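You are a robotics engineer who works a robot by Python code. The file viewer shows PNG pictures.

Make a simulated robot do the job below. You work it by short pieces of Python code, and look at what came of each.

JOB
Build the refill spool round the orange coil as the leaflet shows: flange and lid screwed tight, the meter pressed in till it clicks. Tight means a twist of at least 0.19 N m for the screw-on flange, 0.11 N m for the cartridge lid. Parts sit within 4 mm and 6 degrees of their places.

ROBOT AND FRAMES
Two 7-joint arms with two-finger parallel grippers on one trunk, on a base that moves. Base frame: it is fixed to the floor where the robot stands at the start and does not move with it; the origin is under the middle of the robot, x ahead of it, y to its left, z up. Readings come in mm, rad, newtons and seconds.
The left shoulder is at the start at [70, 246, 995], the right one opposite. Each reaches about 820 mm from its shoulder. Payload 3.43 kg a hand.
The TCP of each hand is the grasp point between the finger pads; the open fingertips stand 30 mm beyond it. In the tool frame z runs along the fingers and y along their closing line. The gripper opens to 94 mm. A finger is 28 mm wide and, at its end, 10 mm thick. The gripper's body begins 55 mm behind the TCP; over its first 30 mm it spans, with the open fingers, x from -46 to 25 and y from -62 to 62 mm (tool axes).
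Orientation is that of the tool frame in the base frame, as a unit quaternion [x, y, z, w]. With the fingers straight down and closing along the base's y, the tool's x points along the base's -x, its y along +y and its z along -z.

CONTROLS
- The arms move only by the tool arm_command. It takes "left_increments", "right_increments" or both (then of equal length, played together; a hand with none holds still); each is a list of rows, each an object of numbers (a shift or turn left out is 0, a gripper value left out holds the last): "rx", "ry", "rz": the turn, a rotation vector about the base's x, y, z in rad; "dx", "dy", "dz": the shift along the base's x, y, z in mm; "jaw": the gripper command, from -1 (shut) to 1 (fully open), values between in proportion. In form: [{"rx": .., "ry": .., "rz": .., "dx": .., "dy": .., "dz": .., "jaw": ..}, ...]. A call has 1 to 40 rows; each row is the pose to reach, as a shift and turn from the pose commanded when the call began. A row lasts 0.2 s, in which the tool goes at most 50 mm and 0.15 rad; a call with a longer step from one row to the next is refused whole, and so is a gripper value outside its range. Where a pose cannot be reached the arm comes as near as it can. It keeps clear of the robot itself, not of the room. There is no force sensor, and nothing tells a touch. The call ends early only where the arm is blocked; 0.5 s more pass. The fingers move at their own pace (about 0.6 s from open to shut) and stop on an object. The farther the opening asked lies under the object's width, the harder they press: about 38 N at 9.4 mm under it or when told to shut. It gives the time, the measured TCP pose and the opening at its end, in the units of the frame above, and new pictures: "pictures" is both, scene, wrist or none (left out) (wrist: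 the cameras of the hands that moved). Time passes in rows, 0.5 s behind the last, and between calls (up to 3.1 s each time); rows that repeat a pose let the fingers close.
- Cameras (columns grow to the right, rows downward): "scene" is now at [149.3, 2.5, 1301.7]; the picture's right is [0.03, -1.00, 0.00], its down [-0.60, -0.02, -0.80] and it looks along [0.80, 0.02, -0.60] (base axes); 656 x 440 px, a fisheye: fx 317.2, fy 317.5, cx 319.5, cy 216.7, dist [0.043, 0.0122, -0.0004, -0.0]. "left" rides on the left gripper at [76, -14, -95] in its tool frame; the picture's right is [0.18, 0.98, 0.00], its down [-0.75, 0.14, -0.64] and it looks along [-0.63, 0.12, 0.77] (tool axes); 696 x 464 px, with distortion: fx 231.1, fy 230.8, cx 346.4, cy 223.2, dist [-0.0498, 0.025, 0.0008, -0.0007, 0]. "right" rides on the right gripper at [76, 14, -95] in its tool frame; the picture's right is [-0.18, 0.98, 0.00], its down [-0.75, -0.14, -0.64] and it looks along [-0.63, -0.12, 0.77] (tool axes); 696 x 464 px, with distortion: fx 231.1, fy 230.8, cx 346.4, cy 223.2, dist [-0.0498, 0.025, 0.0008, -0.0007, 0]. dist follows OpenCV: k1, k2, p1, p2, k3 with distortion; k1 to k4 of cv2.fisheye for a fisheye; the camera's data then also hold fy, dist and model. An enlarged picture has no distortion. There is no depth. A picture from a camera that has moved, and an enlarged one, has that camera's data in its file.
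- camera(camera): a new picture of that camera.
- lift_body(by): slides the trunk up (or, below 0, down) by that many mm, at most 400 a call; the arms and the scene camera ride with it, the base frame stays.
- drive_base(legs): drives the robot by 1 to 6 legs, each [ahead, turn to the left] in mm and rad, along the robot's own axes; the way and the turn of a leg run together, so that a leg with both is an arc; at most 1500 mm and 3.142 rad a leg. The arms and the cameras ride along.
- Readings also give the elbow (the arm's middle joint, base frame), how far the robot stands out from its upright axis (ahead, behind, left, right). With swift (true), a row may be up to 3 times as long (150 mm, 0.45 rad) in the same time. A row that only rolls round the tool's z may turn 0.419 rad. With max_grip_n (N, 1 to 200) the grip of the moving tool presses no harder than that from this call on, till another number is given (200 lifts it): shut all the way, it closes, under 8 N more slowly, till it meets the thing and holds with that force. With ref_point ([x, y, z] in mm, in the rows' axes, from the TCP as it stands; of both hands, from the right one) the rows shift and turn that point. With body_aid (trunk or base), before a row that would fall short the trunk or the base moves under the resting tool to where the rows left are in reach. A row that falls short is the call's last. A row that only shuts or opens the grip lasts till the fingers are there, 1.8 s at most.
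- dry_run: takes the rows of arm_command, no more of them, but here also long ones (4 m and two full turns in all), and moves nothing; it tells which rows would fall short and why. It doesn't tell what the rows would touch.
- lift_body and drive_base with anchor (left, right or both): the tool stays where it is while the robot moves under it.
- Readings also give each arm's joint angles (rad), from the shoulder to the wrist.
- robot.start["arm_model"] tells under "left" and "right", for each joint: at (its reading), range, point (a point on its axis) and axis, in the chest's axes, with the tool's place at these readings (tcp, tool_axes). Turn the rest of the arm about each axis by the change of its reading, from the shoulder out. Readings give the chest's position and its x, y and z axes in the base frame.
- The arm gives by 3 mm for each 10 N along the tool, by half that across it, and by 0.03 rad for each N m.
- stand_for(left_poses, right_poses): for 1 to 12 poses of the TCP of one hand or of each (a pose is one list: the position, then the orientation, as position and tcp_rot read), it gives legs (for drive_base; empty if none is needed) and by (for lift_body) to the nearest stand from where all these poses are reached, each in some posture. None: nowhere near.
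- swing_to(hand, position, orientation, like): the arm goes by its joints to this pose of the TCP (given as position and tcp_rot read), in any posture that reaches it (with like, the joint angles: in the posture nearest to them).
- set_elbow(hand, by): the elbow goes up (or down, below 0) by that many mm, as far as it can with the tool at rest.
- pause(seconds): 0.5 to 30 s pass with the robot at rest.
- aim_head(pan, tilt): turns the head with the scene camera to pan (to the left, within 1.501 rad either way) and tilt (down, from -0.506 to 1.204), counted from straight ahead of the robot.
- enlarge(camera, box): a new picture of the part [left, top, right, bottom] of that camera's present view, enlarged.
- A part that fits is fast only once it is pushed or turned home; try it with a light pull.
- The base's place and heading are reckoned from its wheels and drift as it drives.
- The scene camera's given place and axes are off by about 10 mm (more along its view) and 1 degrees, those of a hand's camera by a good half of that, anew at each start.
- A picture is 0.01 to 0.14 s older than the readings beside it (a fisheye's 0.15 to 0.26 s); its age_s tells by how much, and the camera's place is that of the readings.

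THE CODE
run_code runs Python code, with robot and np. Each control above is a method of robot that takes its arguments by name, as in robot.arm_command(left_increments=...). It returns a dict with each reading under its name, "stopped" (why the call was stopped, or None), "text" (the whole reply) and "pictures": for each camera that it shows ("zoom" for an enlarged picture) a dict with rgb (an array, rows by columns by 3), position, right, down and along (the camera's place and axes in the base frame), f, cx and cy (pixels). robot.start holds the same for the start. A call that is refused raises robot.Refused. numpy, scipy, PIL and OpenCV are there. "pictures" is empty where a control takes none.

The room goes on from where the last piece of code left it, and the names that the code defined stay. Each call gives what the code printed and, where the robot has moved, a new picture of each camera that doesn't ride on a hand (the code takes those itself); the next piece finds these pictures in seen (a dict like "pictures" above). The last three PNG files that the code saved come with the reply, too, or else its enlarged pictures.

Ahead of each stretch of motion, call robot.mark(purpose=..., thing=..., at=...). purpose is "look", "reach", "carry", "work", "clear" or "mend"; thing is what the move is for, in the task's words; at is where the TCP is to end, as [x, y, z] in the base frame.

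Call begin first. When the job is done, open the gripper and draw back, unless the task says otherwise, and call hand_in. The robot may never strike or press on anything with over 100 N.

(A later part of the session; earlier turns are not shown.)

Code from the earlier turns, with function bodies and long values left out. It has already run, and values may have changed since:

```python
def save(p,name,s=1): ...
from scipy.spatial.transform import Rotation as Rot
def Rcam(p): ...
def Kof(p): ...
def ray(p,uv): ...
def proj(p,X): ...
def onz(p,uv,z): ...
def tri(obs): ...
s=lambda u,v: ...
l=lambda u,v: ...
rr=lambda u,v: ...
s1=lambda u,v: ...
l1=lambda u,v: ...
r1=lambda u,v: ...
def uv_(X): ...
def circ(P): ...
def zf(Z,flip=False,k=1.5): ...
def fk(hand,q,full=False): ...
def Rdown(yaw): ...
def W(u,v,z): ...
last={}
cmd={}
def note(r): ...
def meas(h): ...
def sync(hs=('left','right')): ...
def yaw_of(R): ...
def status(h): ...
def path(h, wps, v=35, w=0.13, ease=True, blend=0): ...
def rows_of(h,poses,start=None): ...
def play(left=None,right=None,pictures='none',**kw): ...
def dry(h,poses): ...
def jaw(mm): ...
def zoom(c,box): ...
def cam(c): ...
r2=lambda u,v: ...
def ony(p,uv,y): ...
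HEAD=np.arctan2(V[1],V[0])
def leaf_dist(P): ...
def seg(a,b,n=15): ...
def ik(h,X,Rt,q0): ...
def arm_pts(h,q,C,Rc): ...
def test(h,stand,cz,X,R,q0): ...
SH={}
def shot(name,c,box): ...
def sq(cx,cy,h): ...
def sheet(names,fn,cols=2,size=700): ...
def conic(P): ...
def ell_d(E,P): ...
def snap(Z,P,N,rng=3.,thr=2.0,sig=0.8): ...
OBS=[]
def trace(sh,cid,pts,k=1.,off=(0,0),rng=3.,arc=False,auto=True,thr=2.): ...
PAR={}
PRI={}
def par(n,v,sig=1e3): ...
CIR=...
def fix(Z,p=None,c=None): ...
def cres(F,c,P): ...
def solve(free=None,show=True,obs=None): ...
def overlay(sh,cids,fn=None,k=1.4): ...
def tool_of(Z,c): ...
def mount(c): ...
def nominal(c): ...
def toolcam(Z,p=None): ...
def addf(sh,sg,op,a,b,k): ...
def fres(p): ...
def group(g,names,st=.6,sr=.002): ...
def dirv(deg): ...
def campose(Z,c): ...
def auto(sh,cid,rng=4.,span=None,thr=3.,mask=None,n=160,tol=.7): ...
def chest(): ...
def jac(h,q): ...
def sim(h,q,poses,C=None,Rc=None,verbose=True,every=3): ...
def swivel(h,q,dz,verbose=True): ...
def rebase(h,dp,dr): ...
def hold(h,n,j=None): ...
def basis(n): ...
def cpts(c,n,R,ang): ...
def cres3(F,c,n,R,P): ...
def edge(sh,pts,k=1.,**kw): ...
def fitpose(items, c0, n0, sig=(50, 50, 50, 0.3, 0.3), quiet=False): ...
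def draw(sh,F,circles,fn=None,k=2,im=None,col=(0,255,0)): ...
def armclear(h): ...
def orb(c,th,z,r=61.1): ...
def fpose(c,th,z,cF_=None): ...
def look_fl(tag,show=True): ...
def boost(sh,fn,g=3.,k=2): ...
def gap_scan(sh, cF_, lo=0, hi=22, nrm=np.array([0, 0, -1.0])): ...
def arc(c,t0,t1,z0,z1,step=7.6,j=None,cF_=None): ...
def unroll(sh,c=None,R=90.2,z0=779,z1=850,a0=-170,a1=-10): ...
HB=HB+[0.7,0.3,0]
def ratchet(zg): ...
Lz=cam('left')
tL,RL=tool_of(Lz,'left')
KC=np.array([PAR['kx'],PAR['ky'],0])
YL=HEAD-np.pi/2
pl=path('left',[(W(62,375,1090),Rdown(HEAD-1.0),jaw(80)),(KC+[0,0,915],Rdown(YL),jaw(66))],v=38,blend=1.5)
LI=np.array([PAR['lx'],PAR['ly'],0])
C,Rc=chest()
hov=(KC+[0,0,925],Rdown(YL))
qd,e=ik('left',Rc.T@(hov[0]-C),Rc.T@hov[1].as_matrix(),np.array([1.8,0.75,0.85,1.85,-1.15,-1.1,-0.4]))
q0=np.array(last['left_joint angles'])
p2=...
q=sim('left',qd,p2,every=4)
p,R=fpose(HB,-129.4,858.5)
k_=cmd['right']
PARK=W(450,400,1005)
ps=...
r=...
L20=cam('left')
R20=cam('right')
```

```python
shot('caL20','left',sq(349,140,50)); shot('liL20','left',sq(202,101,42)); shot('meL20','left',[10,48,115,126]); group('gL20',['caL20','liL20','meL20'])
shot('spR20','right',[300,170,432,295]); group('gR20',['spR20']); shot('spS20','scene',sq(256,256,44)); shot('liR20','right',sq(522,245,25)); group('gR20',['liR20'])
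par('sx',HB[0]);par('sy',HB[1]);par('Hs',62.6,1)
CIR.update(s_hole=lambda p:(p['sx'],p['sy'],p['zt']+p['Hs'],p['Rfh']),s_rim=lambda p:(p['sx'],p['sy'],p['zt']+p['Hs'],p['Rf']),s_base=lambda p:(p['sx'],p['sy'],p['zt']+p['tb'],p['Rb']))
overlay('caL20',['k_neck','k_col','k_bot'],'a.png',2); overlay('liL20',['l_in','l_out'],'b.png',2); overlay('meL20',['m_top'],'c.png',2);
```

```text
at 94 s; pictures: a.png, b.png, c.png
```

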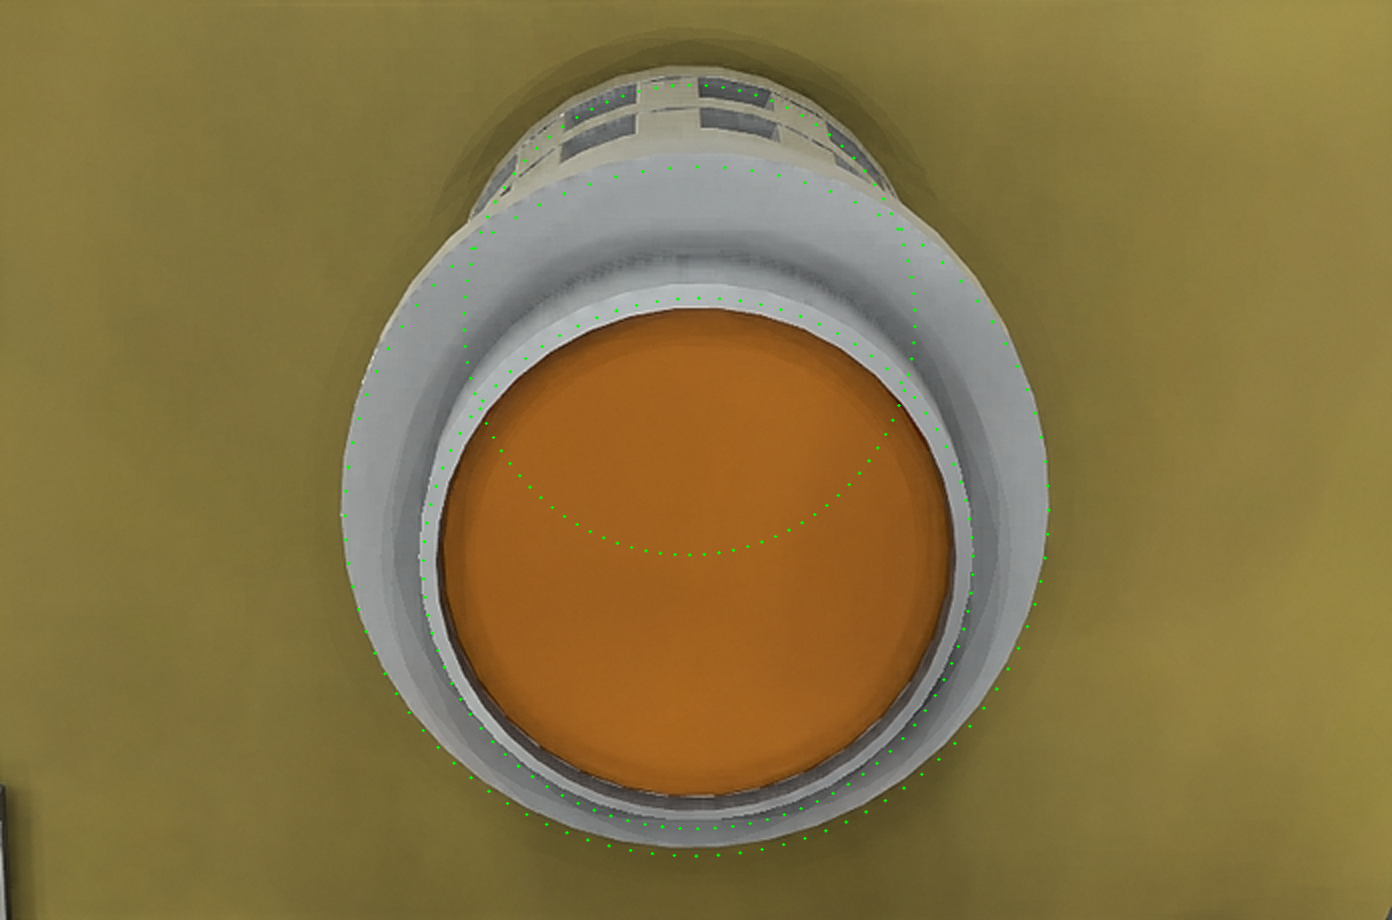

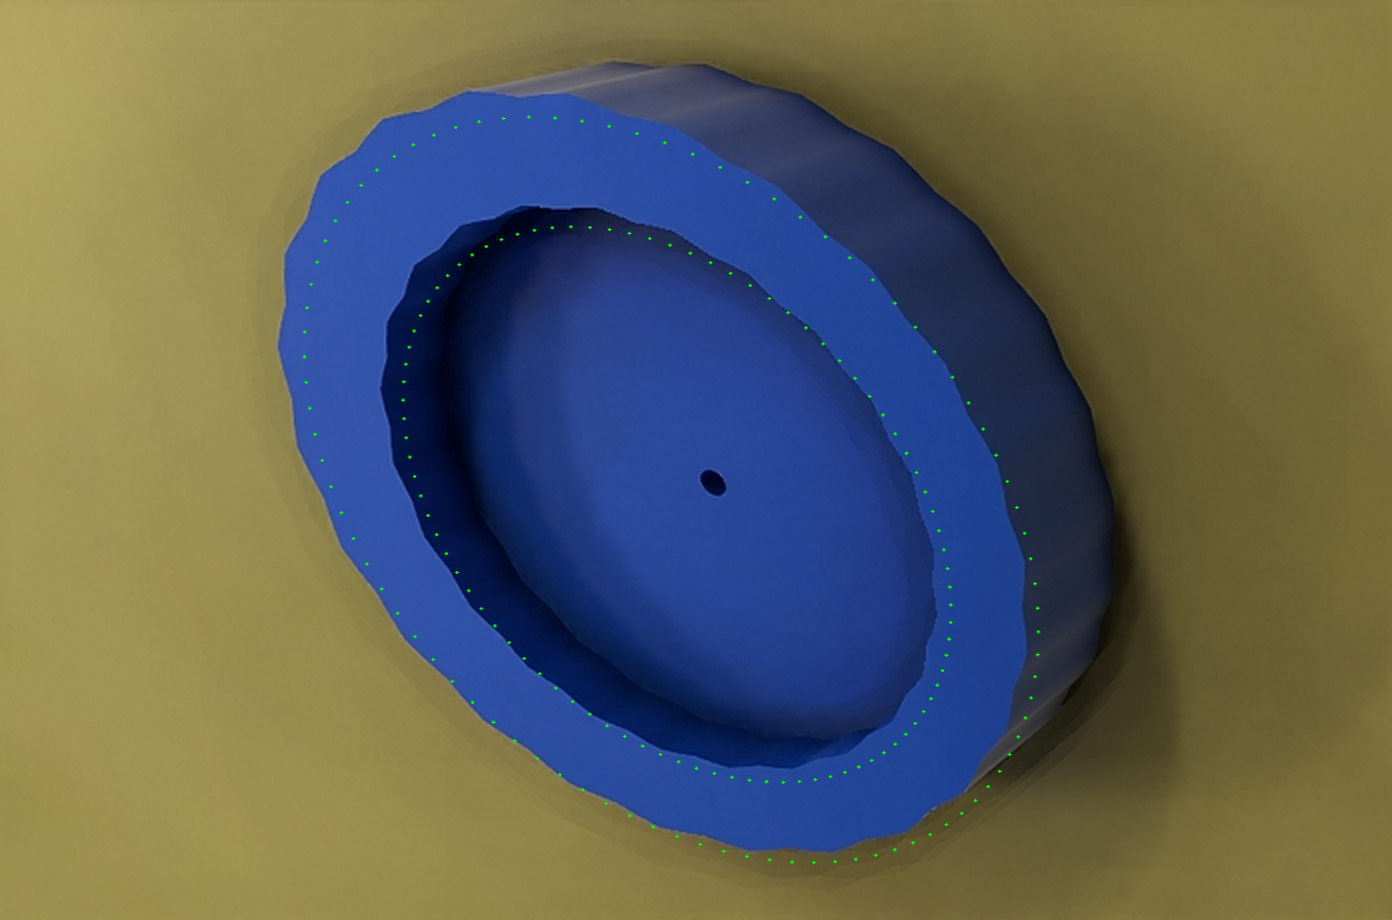

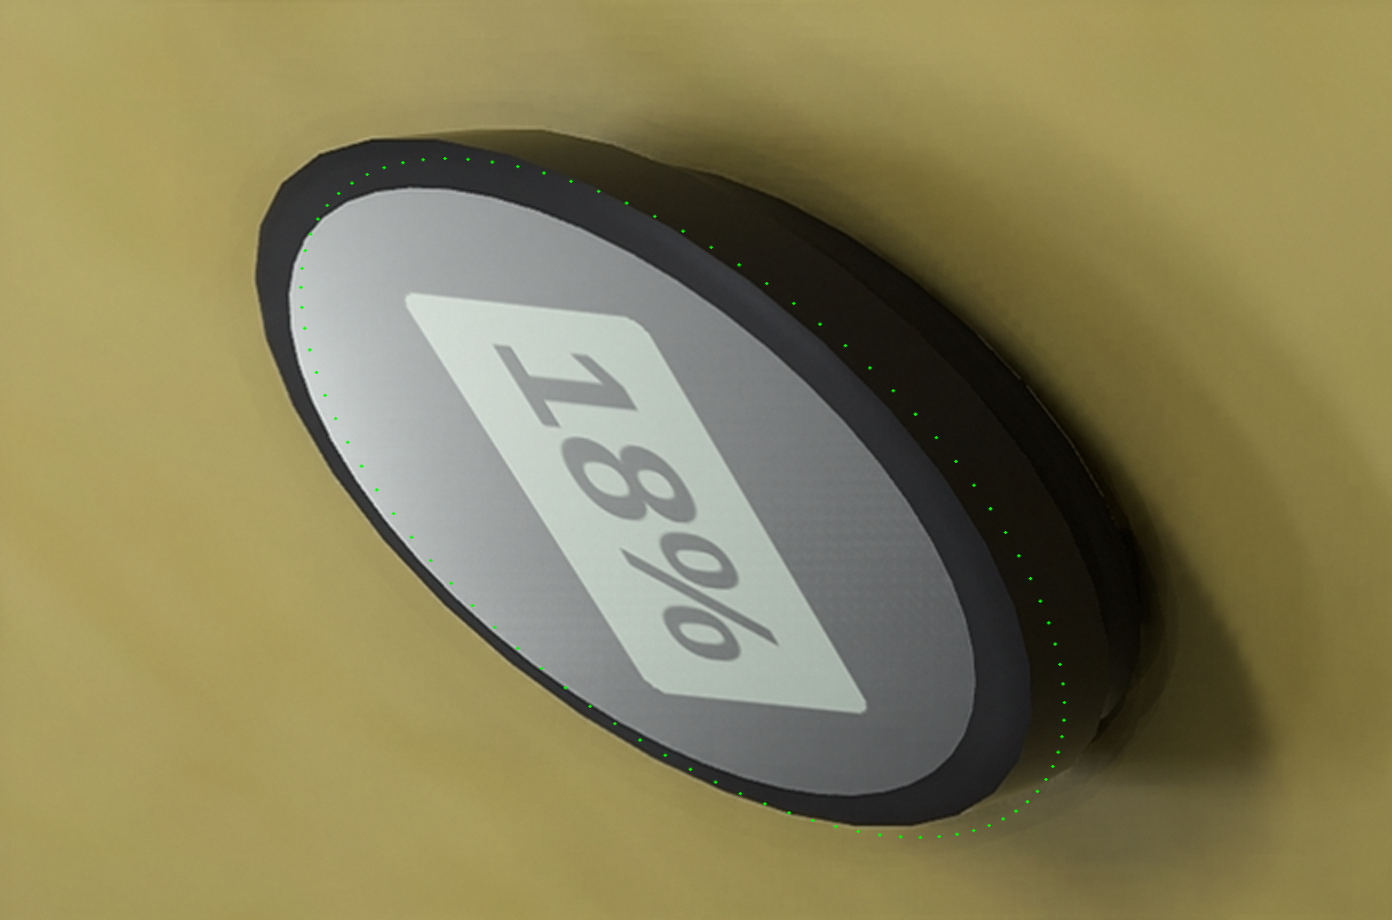

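```python
overlay('spR20',['s_hole','s_rim','s_base'],'a.png',2); overlay('spS20',['s_hole','s_rim','s_base'],'b.png',1.5); overlay('liR20',['l_in','l_out'],'c.png',2);
```

```text
at 94 s; pictures: a.png, b.png, c.png
```

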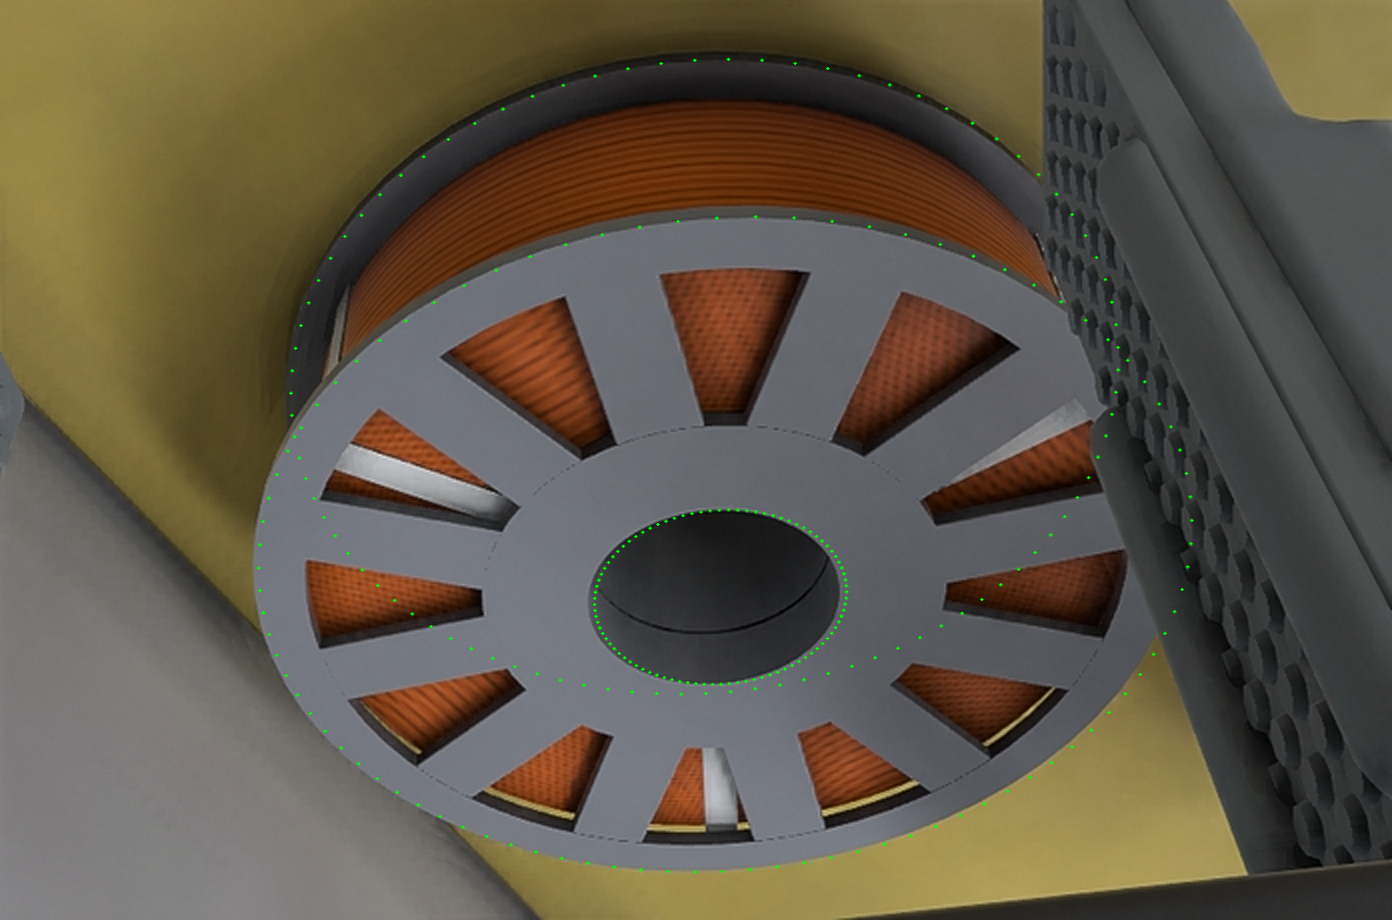

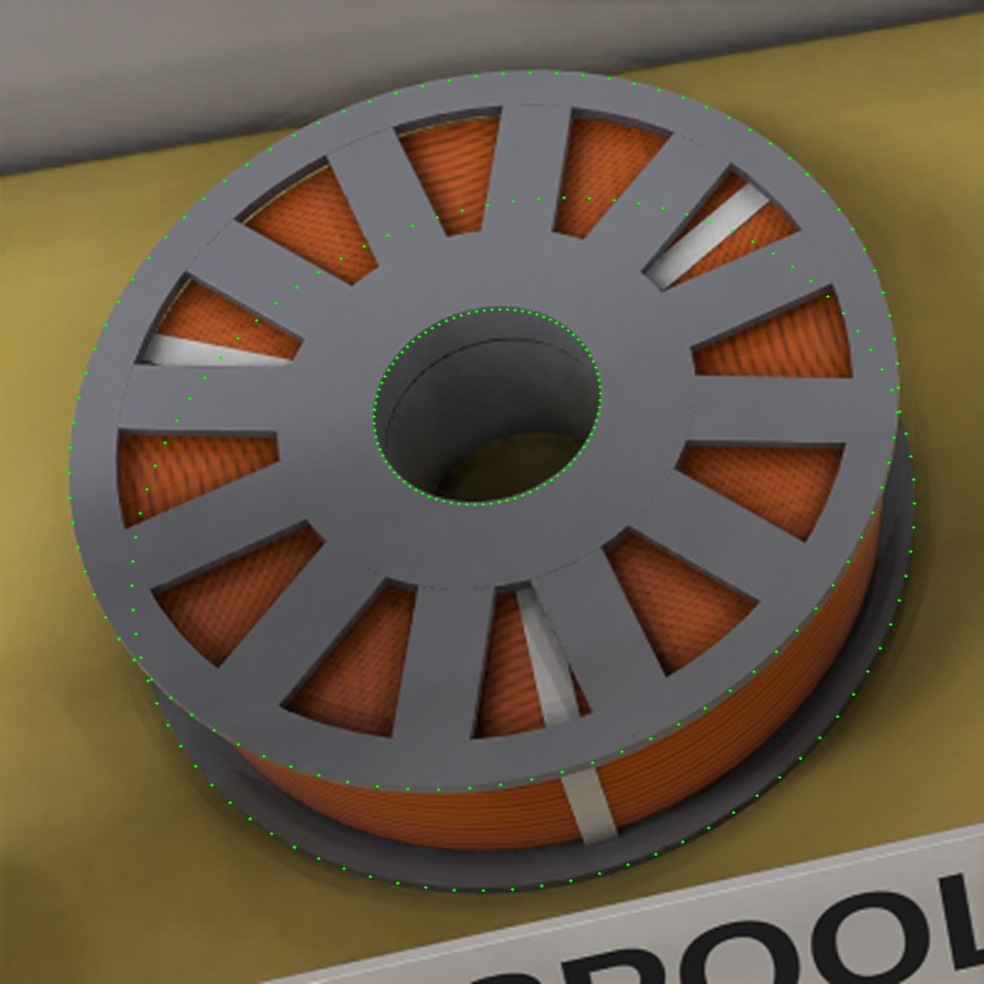

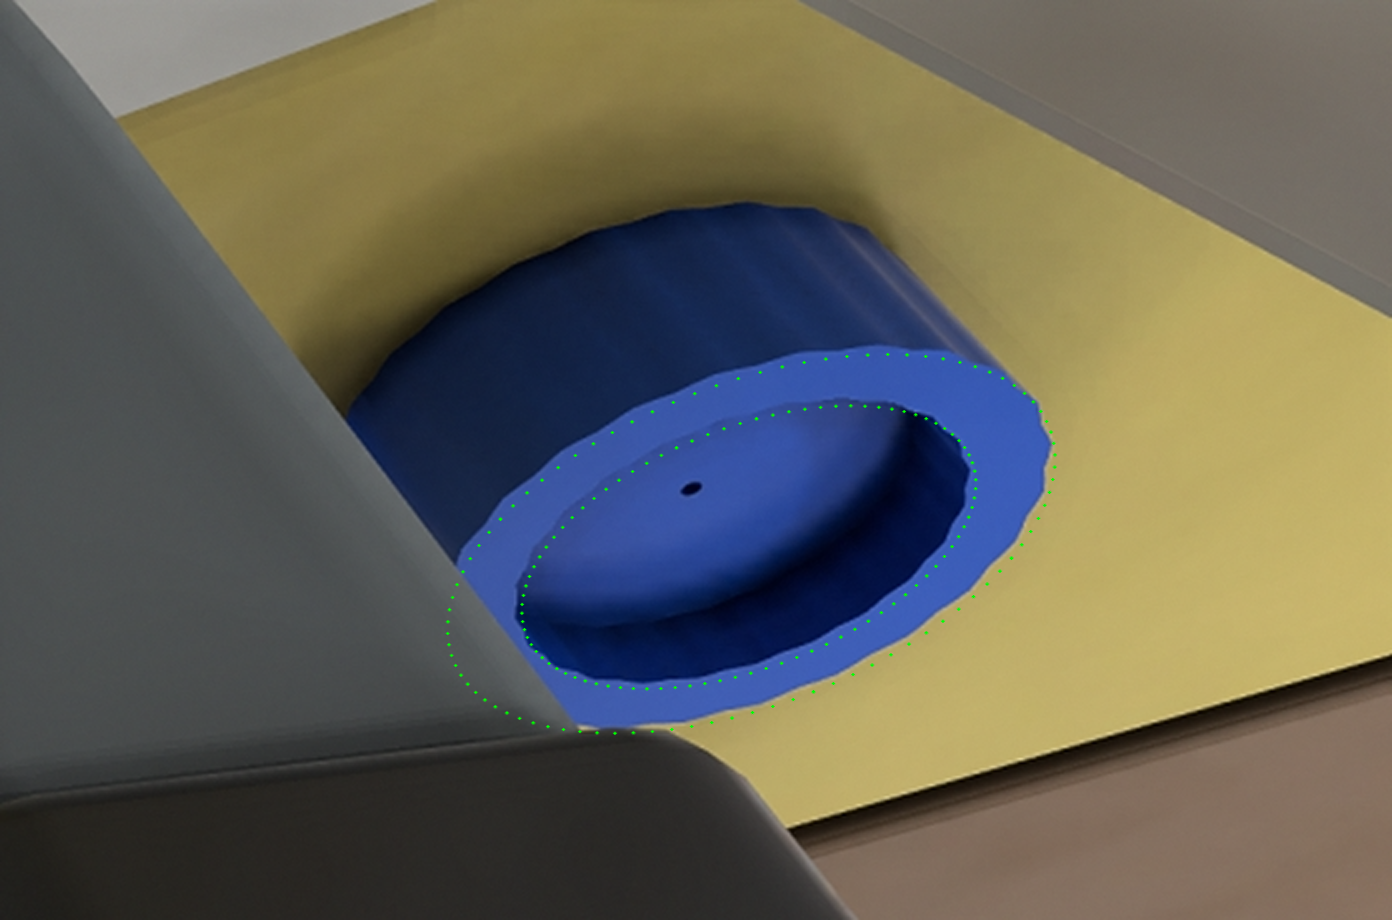

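```python
par('Rki',21.7); par('Rlip',28); par('Rlpp',21); par('Rmg',20.5); par('dl',8); par('Hmb',0,1)
CIR.update(k_in=lambda p:(p['kx'],p['ky'],p['zt']+p['Hk'],p['Rki']),l_outp=lambda p:(p['lx'],p['ly'],p['zt']+p['Hli'],p['Rlip']),l_inp=lambda p:(p['lx'],p['ly'],p['zt']+p['Hli'],p['Rlpp']),
 l_bot=lambda p:(p['lx'],p['ly'],p['zt'],p['Rlip']),m_glass=lambda p:(p['mx'],p['my'],p['zt']+p['Hm']+1,p['Rmg']))
PAR.pop('dl');PAR.pop('Hmb')
print(trace('caL20','k_neck',[(420,550),(450,420),(550,318),(690,283),(830,313),(935,405),(973,555),(920,712),(810,797),(690,819),(560,790),(460,700)],2,rng=2.5),
trace('caL20','k_col',[(380,345),(341,500),(370,660),(470,775),(600,838),(700,847),(850,812),(980,700),(1048,510),(1015,350)],2,arc=True,rng=2.5),
trace('meL20','m_top',[(255,275),(280,185),(380,139),(560,172),(760,285),(920,440),(1015,610),(1025,735),(960,813),(860,824),(640,748),(450,598),(300,415)],2,rng=2.5),
trace('meL20','m_glass',[(289,300),(320,220),(420,187),(600,235),(780,360),(920,515),(975,680),(940,772),(850,796),(650,738),(480,610),(335,440)],2,rng=2.5),
trace('spR20','s_hole',[(589,600),(620,543),(720,508),(810,532),(840,592),(805,655),(710,684),(620,660)],2,rng=2.5),
trace('spR20','s_rim',[(290,435),(254,560),(290,700),(420,815),(690,871),(950,815),(1150,645)],2,arc=True,rng=2.5),
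trace('spS20','s_hole',[(373,410),(405,343),(495,306),(570,327),(601,392),(565,468),(475,502),(400,478)],1.5,rng=2.5),
trace('spS20','s_rim',[(110,620),(70,480),(140,270),(320,118),(530,69),(770,140),(899,380)],1.5,arc=True,rng=2.5))
trace('liL20','l_outp',[(278,347),(286,255),(320,176),(383,119),(468,91),(568,94),(676,127),(780,187),(873,268),(945,362),(997,463),(1024,563),(1027,654),(1008,731),(966,792),(907,832),(833,852),(750,850),(660,828),(570,783),(484,719),(405,638),(341,546),(297,446)],2,auto=False)
trace('liL20','l_inp',[(381,388),(386,321),(414,265),(460,226),(523,206),(597,208),(674,232),(749,275),(818,332),(874,401),(914,476),(935,551),(937,618),(923,677),(893,722),(849,753),(793,767),(730,766),(662,748),(595,714),(530,667),(472,605),(424,537),(393,462)],2,auto=False)
trace('liL20','l_bot',[(612,61),(705,64),(801,94),(893,149),(976,225),(1044,313),(1089,408),(1112,500),(1114,582),(1098,652)],2,auto=False)
OBS[:]=[o for o in OBS if (o[0],o[1]) not in [('caR19','k_colb')]]
PRI['Hli']=(21,5); PRI['Hm']=(15,5)
solve()
print(uv_([PAR['kx'],PAR['ky']]),uv_([PAR['lx'],PAR['ly']]),uv_([PAR['mx'],PAR['my']]),[round(PAR['gL20_d'+a],2) for a in 'xyz'])
overlay('caL20',['k_neck','k_col','k_bot'],'a.png',2); overlay('meL20',['m_top','m_glass',(PAR['mx'],PAR['my'],PAR['zt'],20.),(PAR['mx'],PAR['my'],PAR['zt']+8,PAR['Rm'])],'b.png',2);
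```

```text
101 69 118 112 120 69 120 79
hubS3/h_in:0.15  hubS3/h_bore:0.13  hubL3/b_rim:0.17  hubL3/h_in:0.11  hubL3/h_bore:0.10  hubR3/b_rim:0.14  hubR3/h_bore:0.16  flS3/f_rim:0.25  flS3/f_hole:0.20  flR3/f_rim:0.28  flR3/f_hole:0.14  flL3/f_hole:0.09  coS3/c_in:0.19  coR3/c_in:0.22  coR3/c_out:0.24  coR4/c_in:0.19  coR4/c_bot:0.70  hubR10b/h_in:0.63  hubR10b/h_out:0.20  hubR10b/h_bore:0.12  hubR10/b_rim:0.27  caL19/k_col:0.28  caL19/k_neck:0.26  caS19/k_col:0.92  caS19/k_neck:0.27  caR19/k_neck:0.32  caR19/k_col:0.22  caR19/k_bot:0.89  liS19/l_out:1.23  liS19/l_in:1.45  meS19/m_top:0.23  caL20/k_neck:0.22  caL20/k_col:0.25  meL20/m_top:0.59  meL20/m_glass:0.55  spR20/s_hole:0.13  spR20/s_rim:0.28  spS20/s_hole:0.14  spS20/s_rim:0.14  liL20/l_outp:0.37  liL20/l_inp:0.47  liL20/l_bot:0.40  
scene_t0 -4.1±0.8; scene_r0 0.0090±0.0009; scene_t1 0.3±0.8; scene_r1 0.0031±0.0010; scene_t2 -4.6±0.8; scene_r2 0.0040±0.0008; left_t0 -3.1±0.3; left_r0 -0.0036±0.0014; left_t1 3.4±0.4; left_r1 0.0063±0.0015; left_t2 4.7±0.7; left_r2 -0.0008±0.0013; right_t0 5.2±0.2; right_r0 0.0066±0.0011; right_t1 -4.5±0.3; right_r1 0.0025±0.0013; right_t2 7.4±0.7; right_r2 -0.0002±0.0013; zt 777.4±0.7; bx 942.5±0.3; by 2.3±0.3; fx 1096.0±0.4; fy -328.6±0.4; cx 897.7±0.5; cy -501.7±0.4; Rb 99.0±0.1; Rhin 39.9±0.0; Hh 58.5±0.3; Rbore 27.1±0.0; Hl 46.5±0.3; Rf 99.0±0.1; Rfh 27.1±0.0; Hf 15.3±0.3; Rci 45.4±0.1; Rco 90.0±0.1; Hc 53.7±0.2; tb 4.3±0.3; pw 13.7±0.1; pz 29.9±0.4; pd 0.6±0.2; Rho 41.9±0.1; kx 766.2±0.4; ky 114.4±0.4; Hk 68.5±0.1; Rkn 23.6±0.0; Hkc 60.4±0.1; Rkc 31.1±0.0; Rkb 25.2±0.1; lx 648.6±0.4; ly 53.6±0.4; Hli 20.8±0.1; Rli 27.6±0.0; Rlp 20.7±0.0; mx 553.1±0.4; my -9.4±0.5; Hm 15.4±0.1; Rm 22.8±0.0; tk 4.0±2.0; sx 943.8±0.4; sy 2.8±0.3; Hs 62.5±0.5; Rki 21.7±0.0; Rlip 28.0±0.0; Rlpp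 20.8±0.0; Rmg 20.0±0.0
[ 84. 348.] [ 86. 216.] [ 99. 102.] [0.45, -0.33, -0.56]
at 94 s; pictures: a.png, b.png
```

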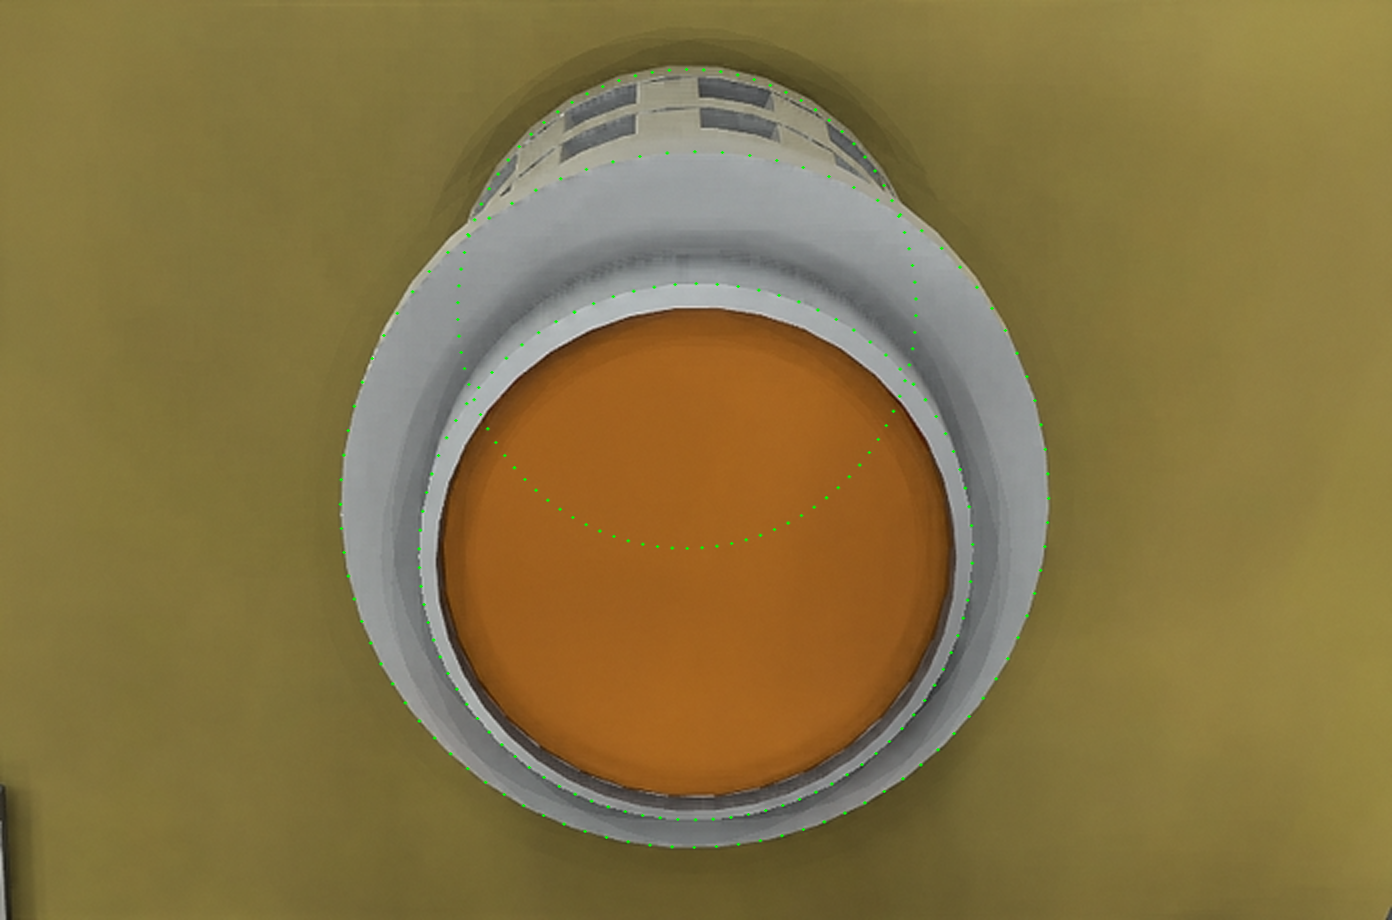

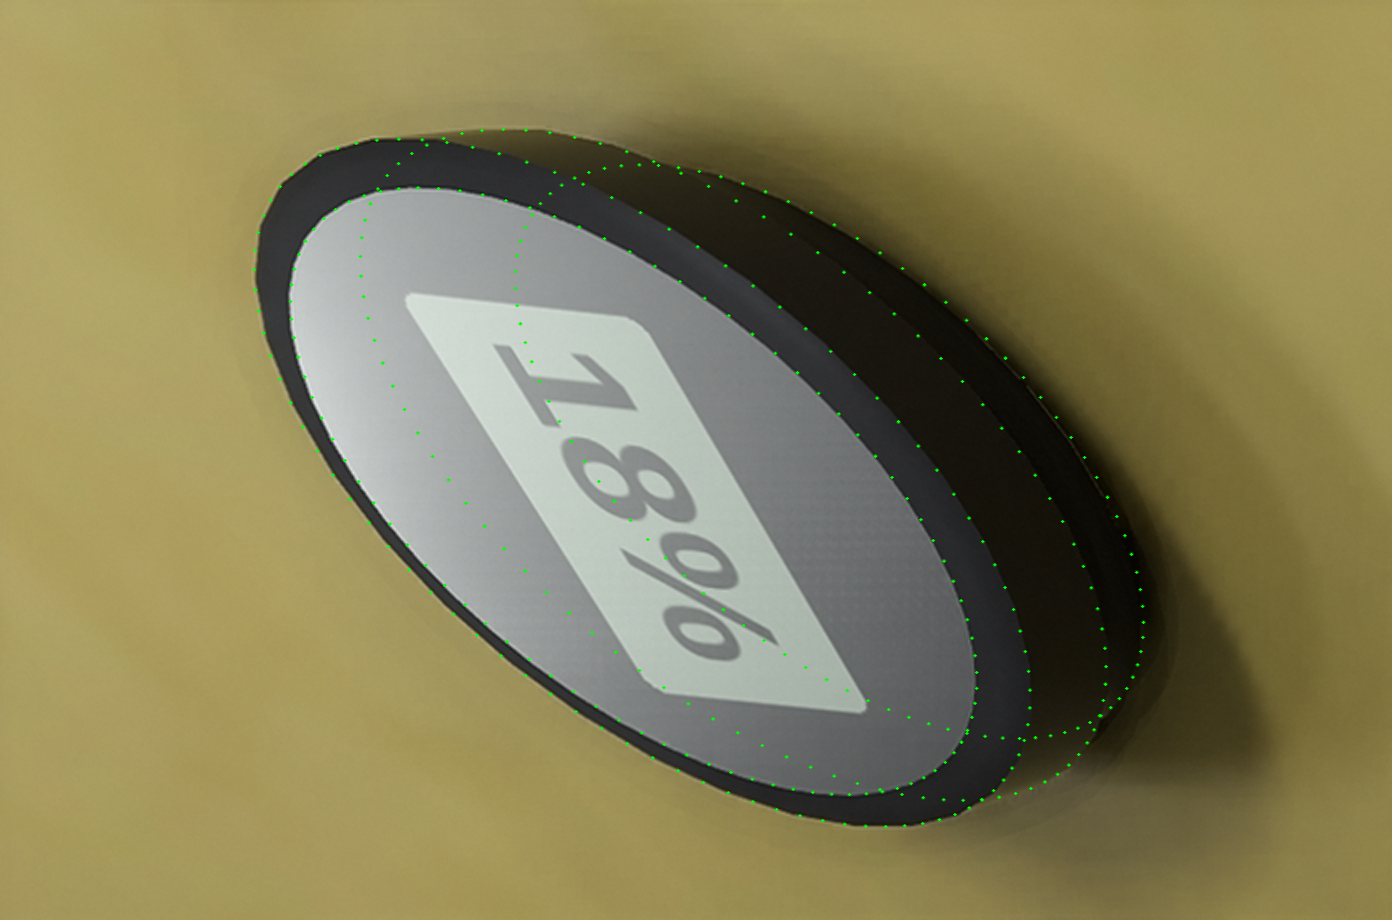

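```python
rebase('left',[.1,.7,-.7],[.002,-.0005,0])
KC=np.array([PAR['kx'],PAR['ky'],0]); SP=np.array([PAR['sx'],PAR['sy'],0])
robot.mark(purpose='reach',thing='cartridge',at=[float(x) for x in KC+[0,0,868.8]])
r=play(left=path('left',[(KC+[0,0,868.8],Rdown(YL),jaw(60))],v=12))
Z=shot('caL21','left',[270,130,440,290]); campose(Z,'left'); overlay('caL21',['k_neck','k_col'],'a.png',2)
Q=auto('caL21',CIR['k_neck'](PAR),rng=12,thr=2,tol=1.); res=cres(fix(Z),CIR['k_neck'](PAR),Q); print(len(Q),np.abs(res).max())
```

```text
left pos [766.  114.8 870.9] uv [ 84. 348.] err [-0.2  0.4  2.1] rot err [ 0.003 -0.002  0.001] yaw -1.103 open 59.9 q [1.815, 0.794, 0.688, 1.838, -1.316, -0.99, -0.342] elbow [533.8, 207.3, 1280.8] chest z 1252.4
left by camera: err [-0.5  0.3  2.2] [ 0.001 -0.001  0.   ]
117 11.806838228358487
at 96 s; pictures: scene, a.png
```

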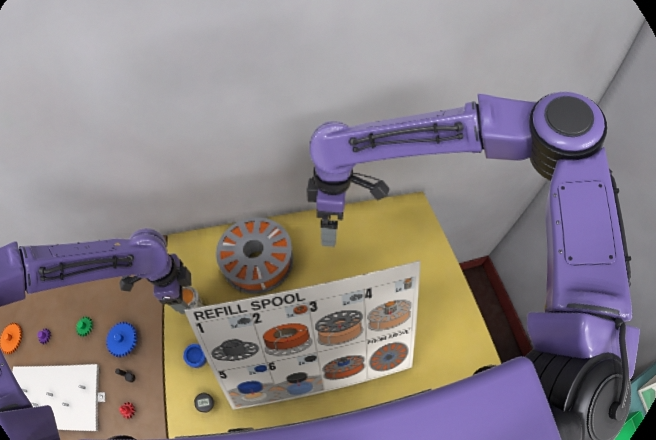

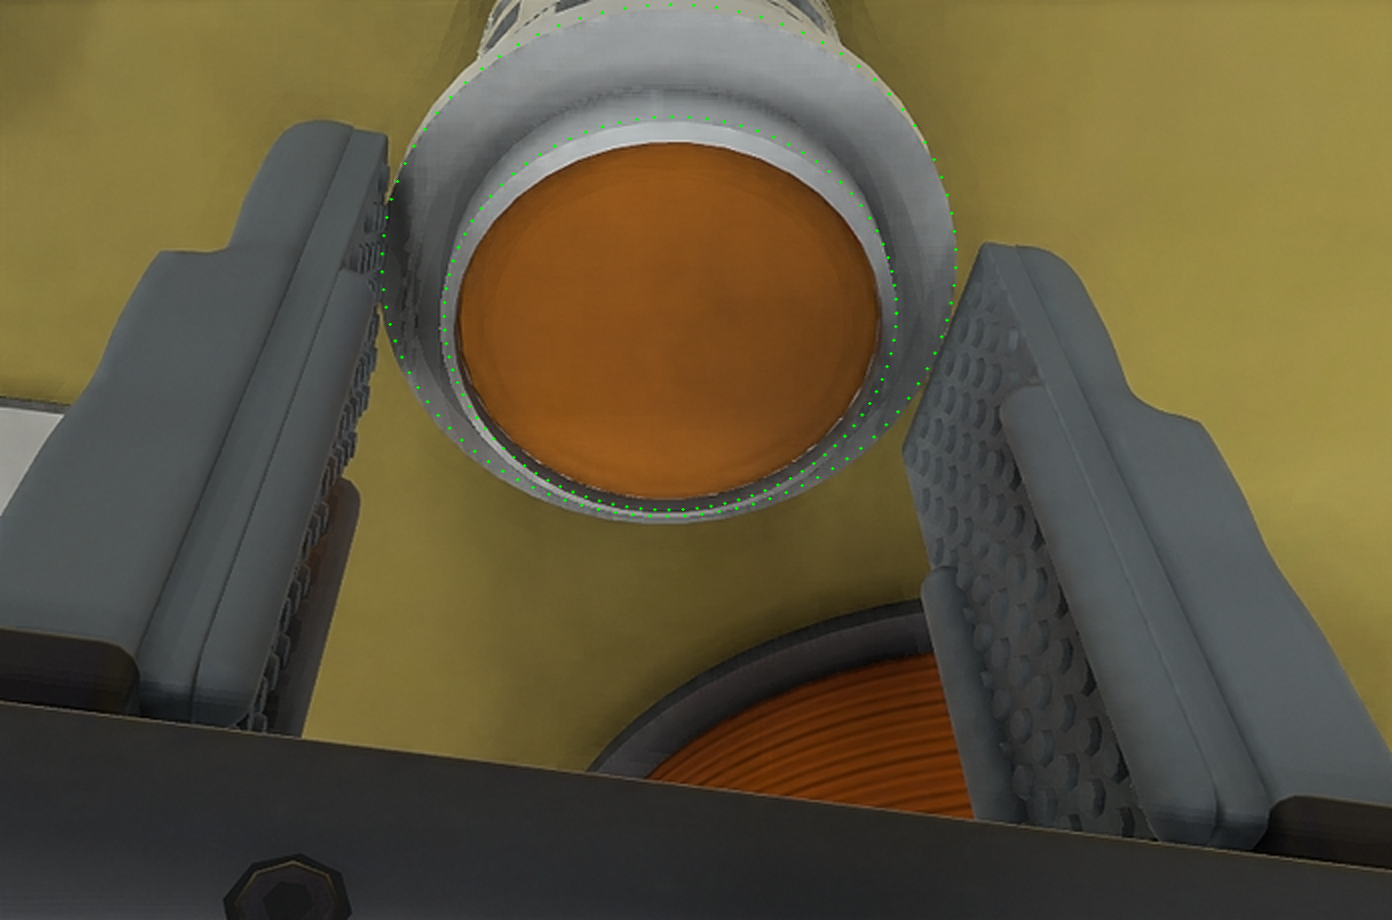

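```python
Ft=toolcam(SH['caL21'])
e1=edge('caL21',[(440,310),(470,212),(560,141),(672,121),(790,150),(870,225),(893,320),(855,425),(770,490),(665,513),(550,490),(470,420)],2,rng=2.5)
e2=edge('caL21',[(385,330),(440,440),(550,505),(665,524),(790,500),(890,425),(945,330),(955,240),(930,155)],2,arc=True,rng=2.5)
cK,nK=fitpose([(Ft,0,PAR['Rkn'],e1),(Ft,-8.1,PAR['Rkc'],e2)],[0,0,24],[0,0,-1],sig=(20,20,20,.003,.003))
draw('caL21',Ft,[(cK,nK,23.6),(cK-8.1*nK,nK,31.1)],'a.png')
print(proj(Ft,[[13.7,-30.6,29.9],[13.7,30.6,29.9],[-13.7,30.6,29.9]])*2)
```

```text
79 rms 1.04; 63 rms 0.56; 
centre [-0.49  0.03 23.68] normal [ 0.001 -0.001 -1.   ] sd [0.077 0.042 0.14  0.002 0.002]
[[388.129 133.13 ]
 [982.299 239.83 ]
 [899.698 449.291]]
at 96 s; pictures: a.png
```

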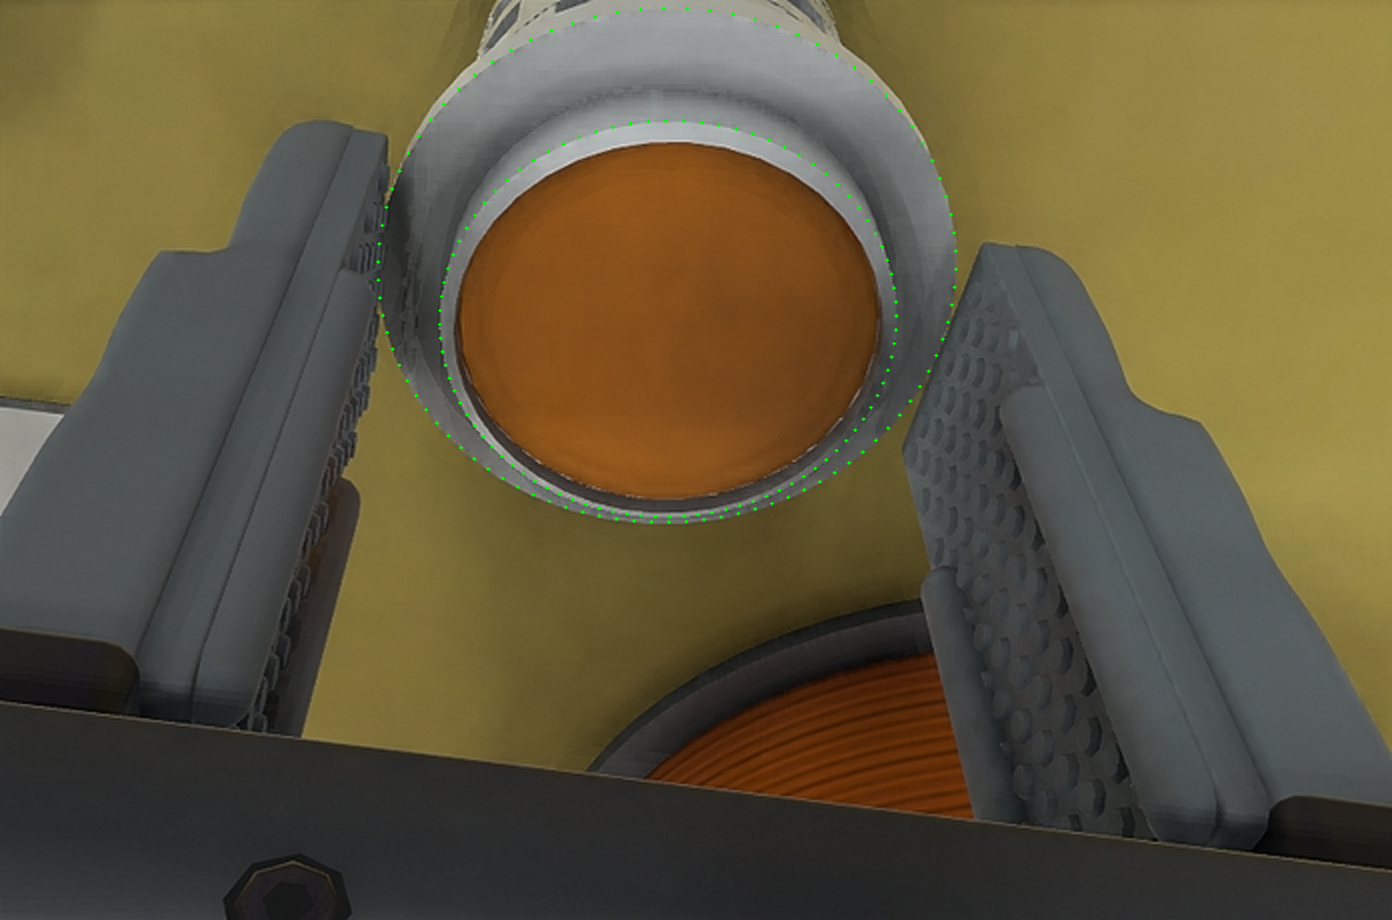

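```python
rebase('left',[-.3,.2,1.6],[.001,-.001,0])
p=KC+[0,0,869.4]
r=play(left=[(p,Rdown(YL),-1),(p,Rdown(YL),-1)],max_grip_n=22)
if not r['stopped'] and 43<last['left_opening']<50:
    robot.mark(purpose='carry',thing='cartridge',at=[float(x) for x in SP+[0,0,876]])
    d=(SP-KC)/np.linalg.norm(SP-KC)
    r=play(left=path('left',[(KC+[0,0,900],None),(KC+d*35+[0,0,950],None),(SP-d*20+[0,0,948],None),(SP+[0,0,938],None)],v=26,blend=.8))
Z=shot('caL22','left',[270,90,440,270]); campose(Z,'left'); shot('caL22w','left',[160,20,540,290]); shot('caR22','right',[320,210,425,300]); shot('caS22','scene',sq(250,245,35))
overlay('caL22w',['s_hole','s_rim'],'a.png',2); overlay('caR22',['s_hole'],'b.png',2); overlay('caS22',['s_hole','s_rim'],'c.png',1.4);
```

```text
left pos [766.5 114.5 870.8] uv [ 84. 349.] err [0.3 0.1 1.4] rot err [-0.001 -0.002 -0.002] yaw -1.106 open 45.8 q [1.813, 0.792, 0.689, 1.833, -1.312, -0.988, -0.347] elbow [532.0, 207.4, 1280.5] chest z 1252.4
left pos [942.9   2.3 937. ] uv [264. 456.] err [-0.9 -0.5 -1. ] rot err [-0.001 -0.002  0.001] yaw -1.103 open 45.7 q [1.735, 0.229, 0.935, 1.293, -0.869, -1.244, -0.312] elbow [663.5, 105.6, 1279.8] chest z 1252.1
left by camera: err [-0.8 -0.2 -3.1] [ 0.002  0.    -0.001]
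at 100 s; pictures: scene, a.png, b.png, c.png
```

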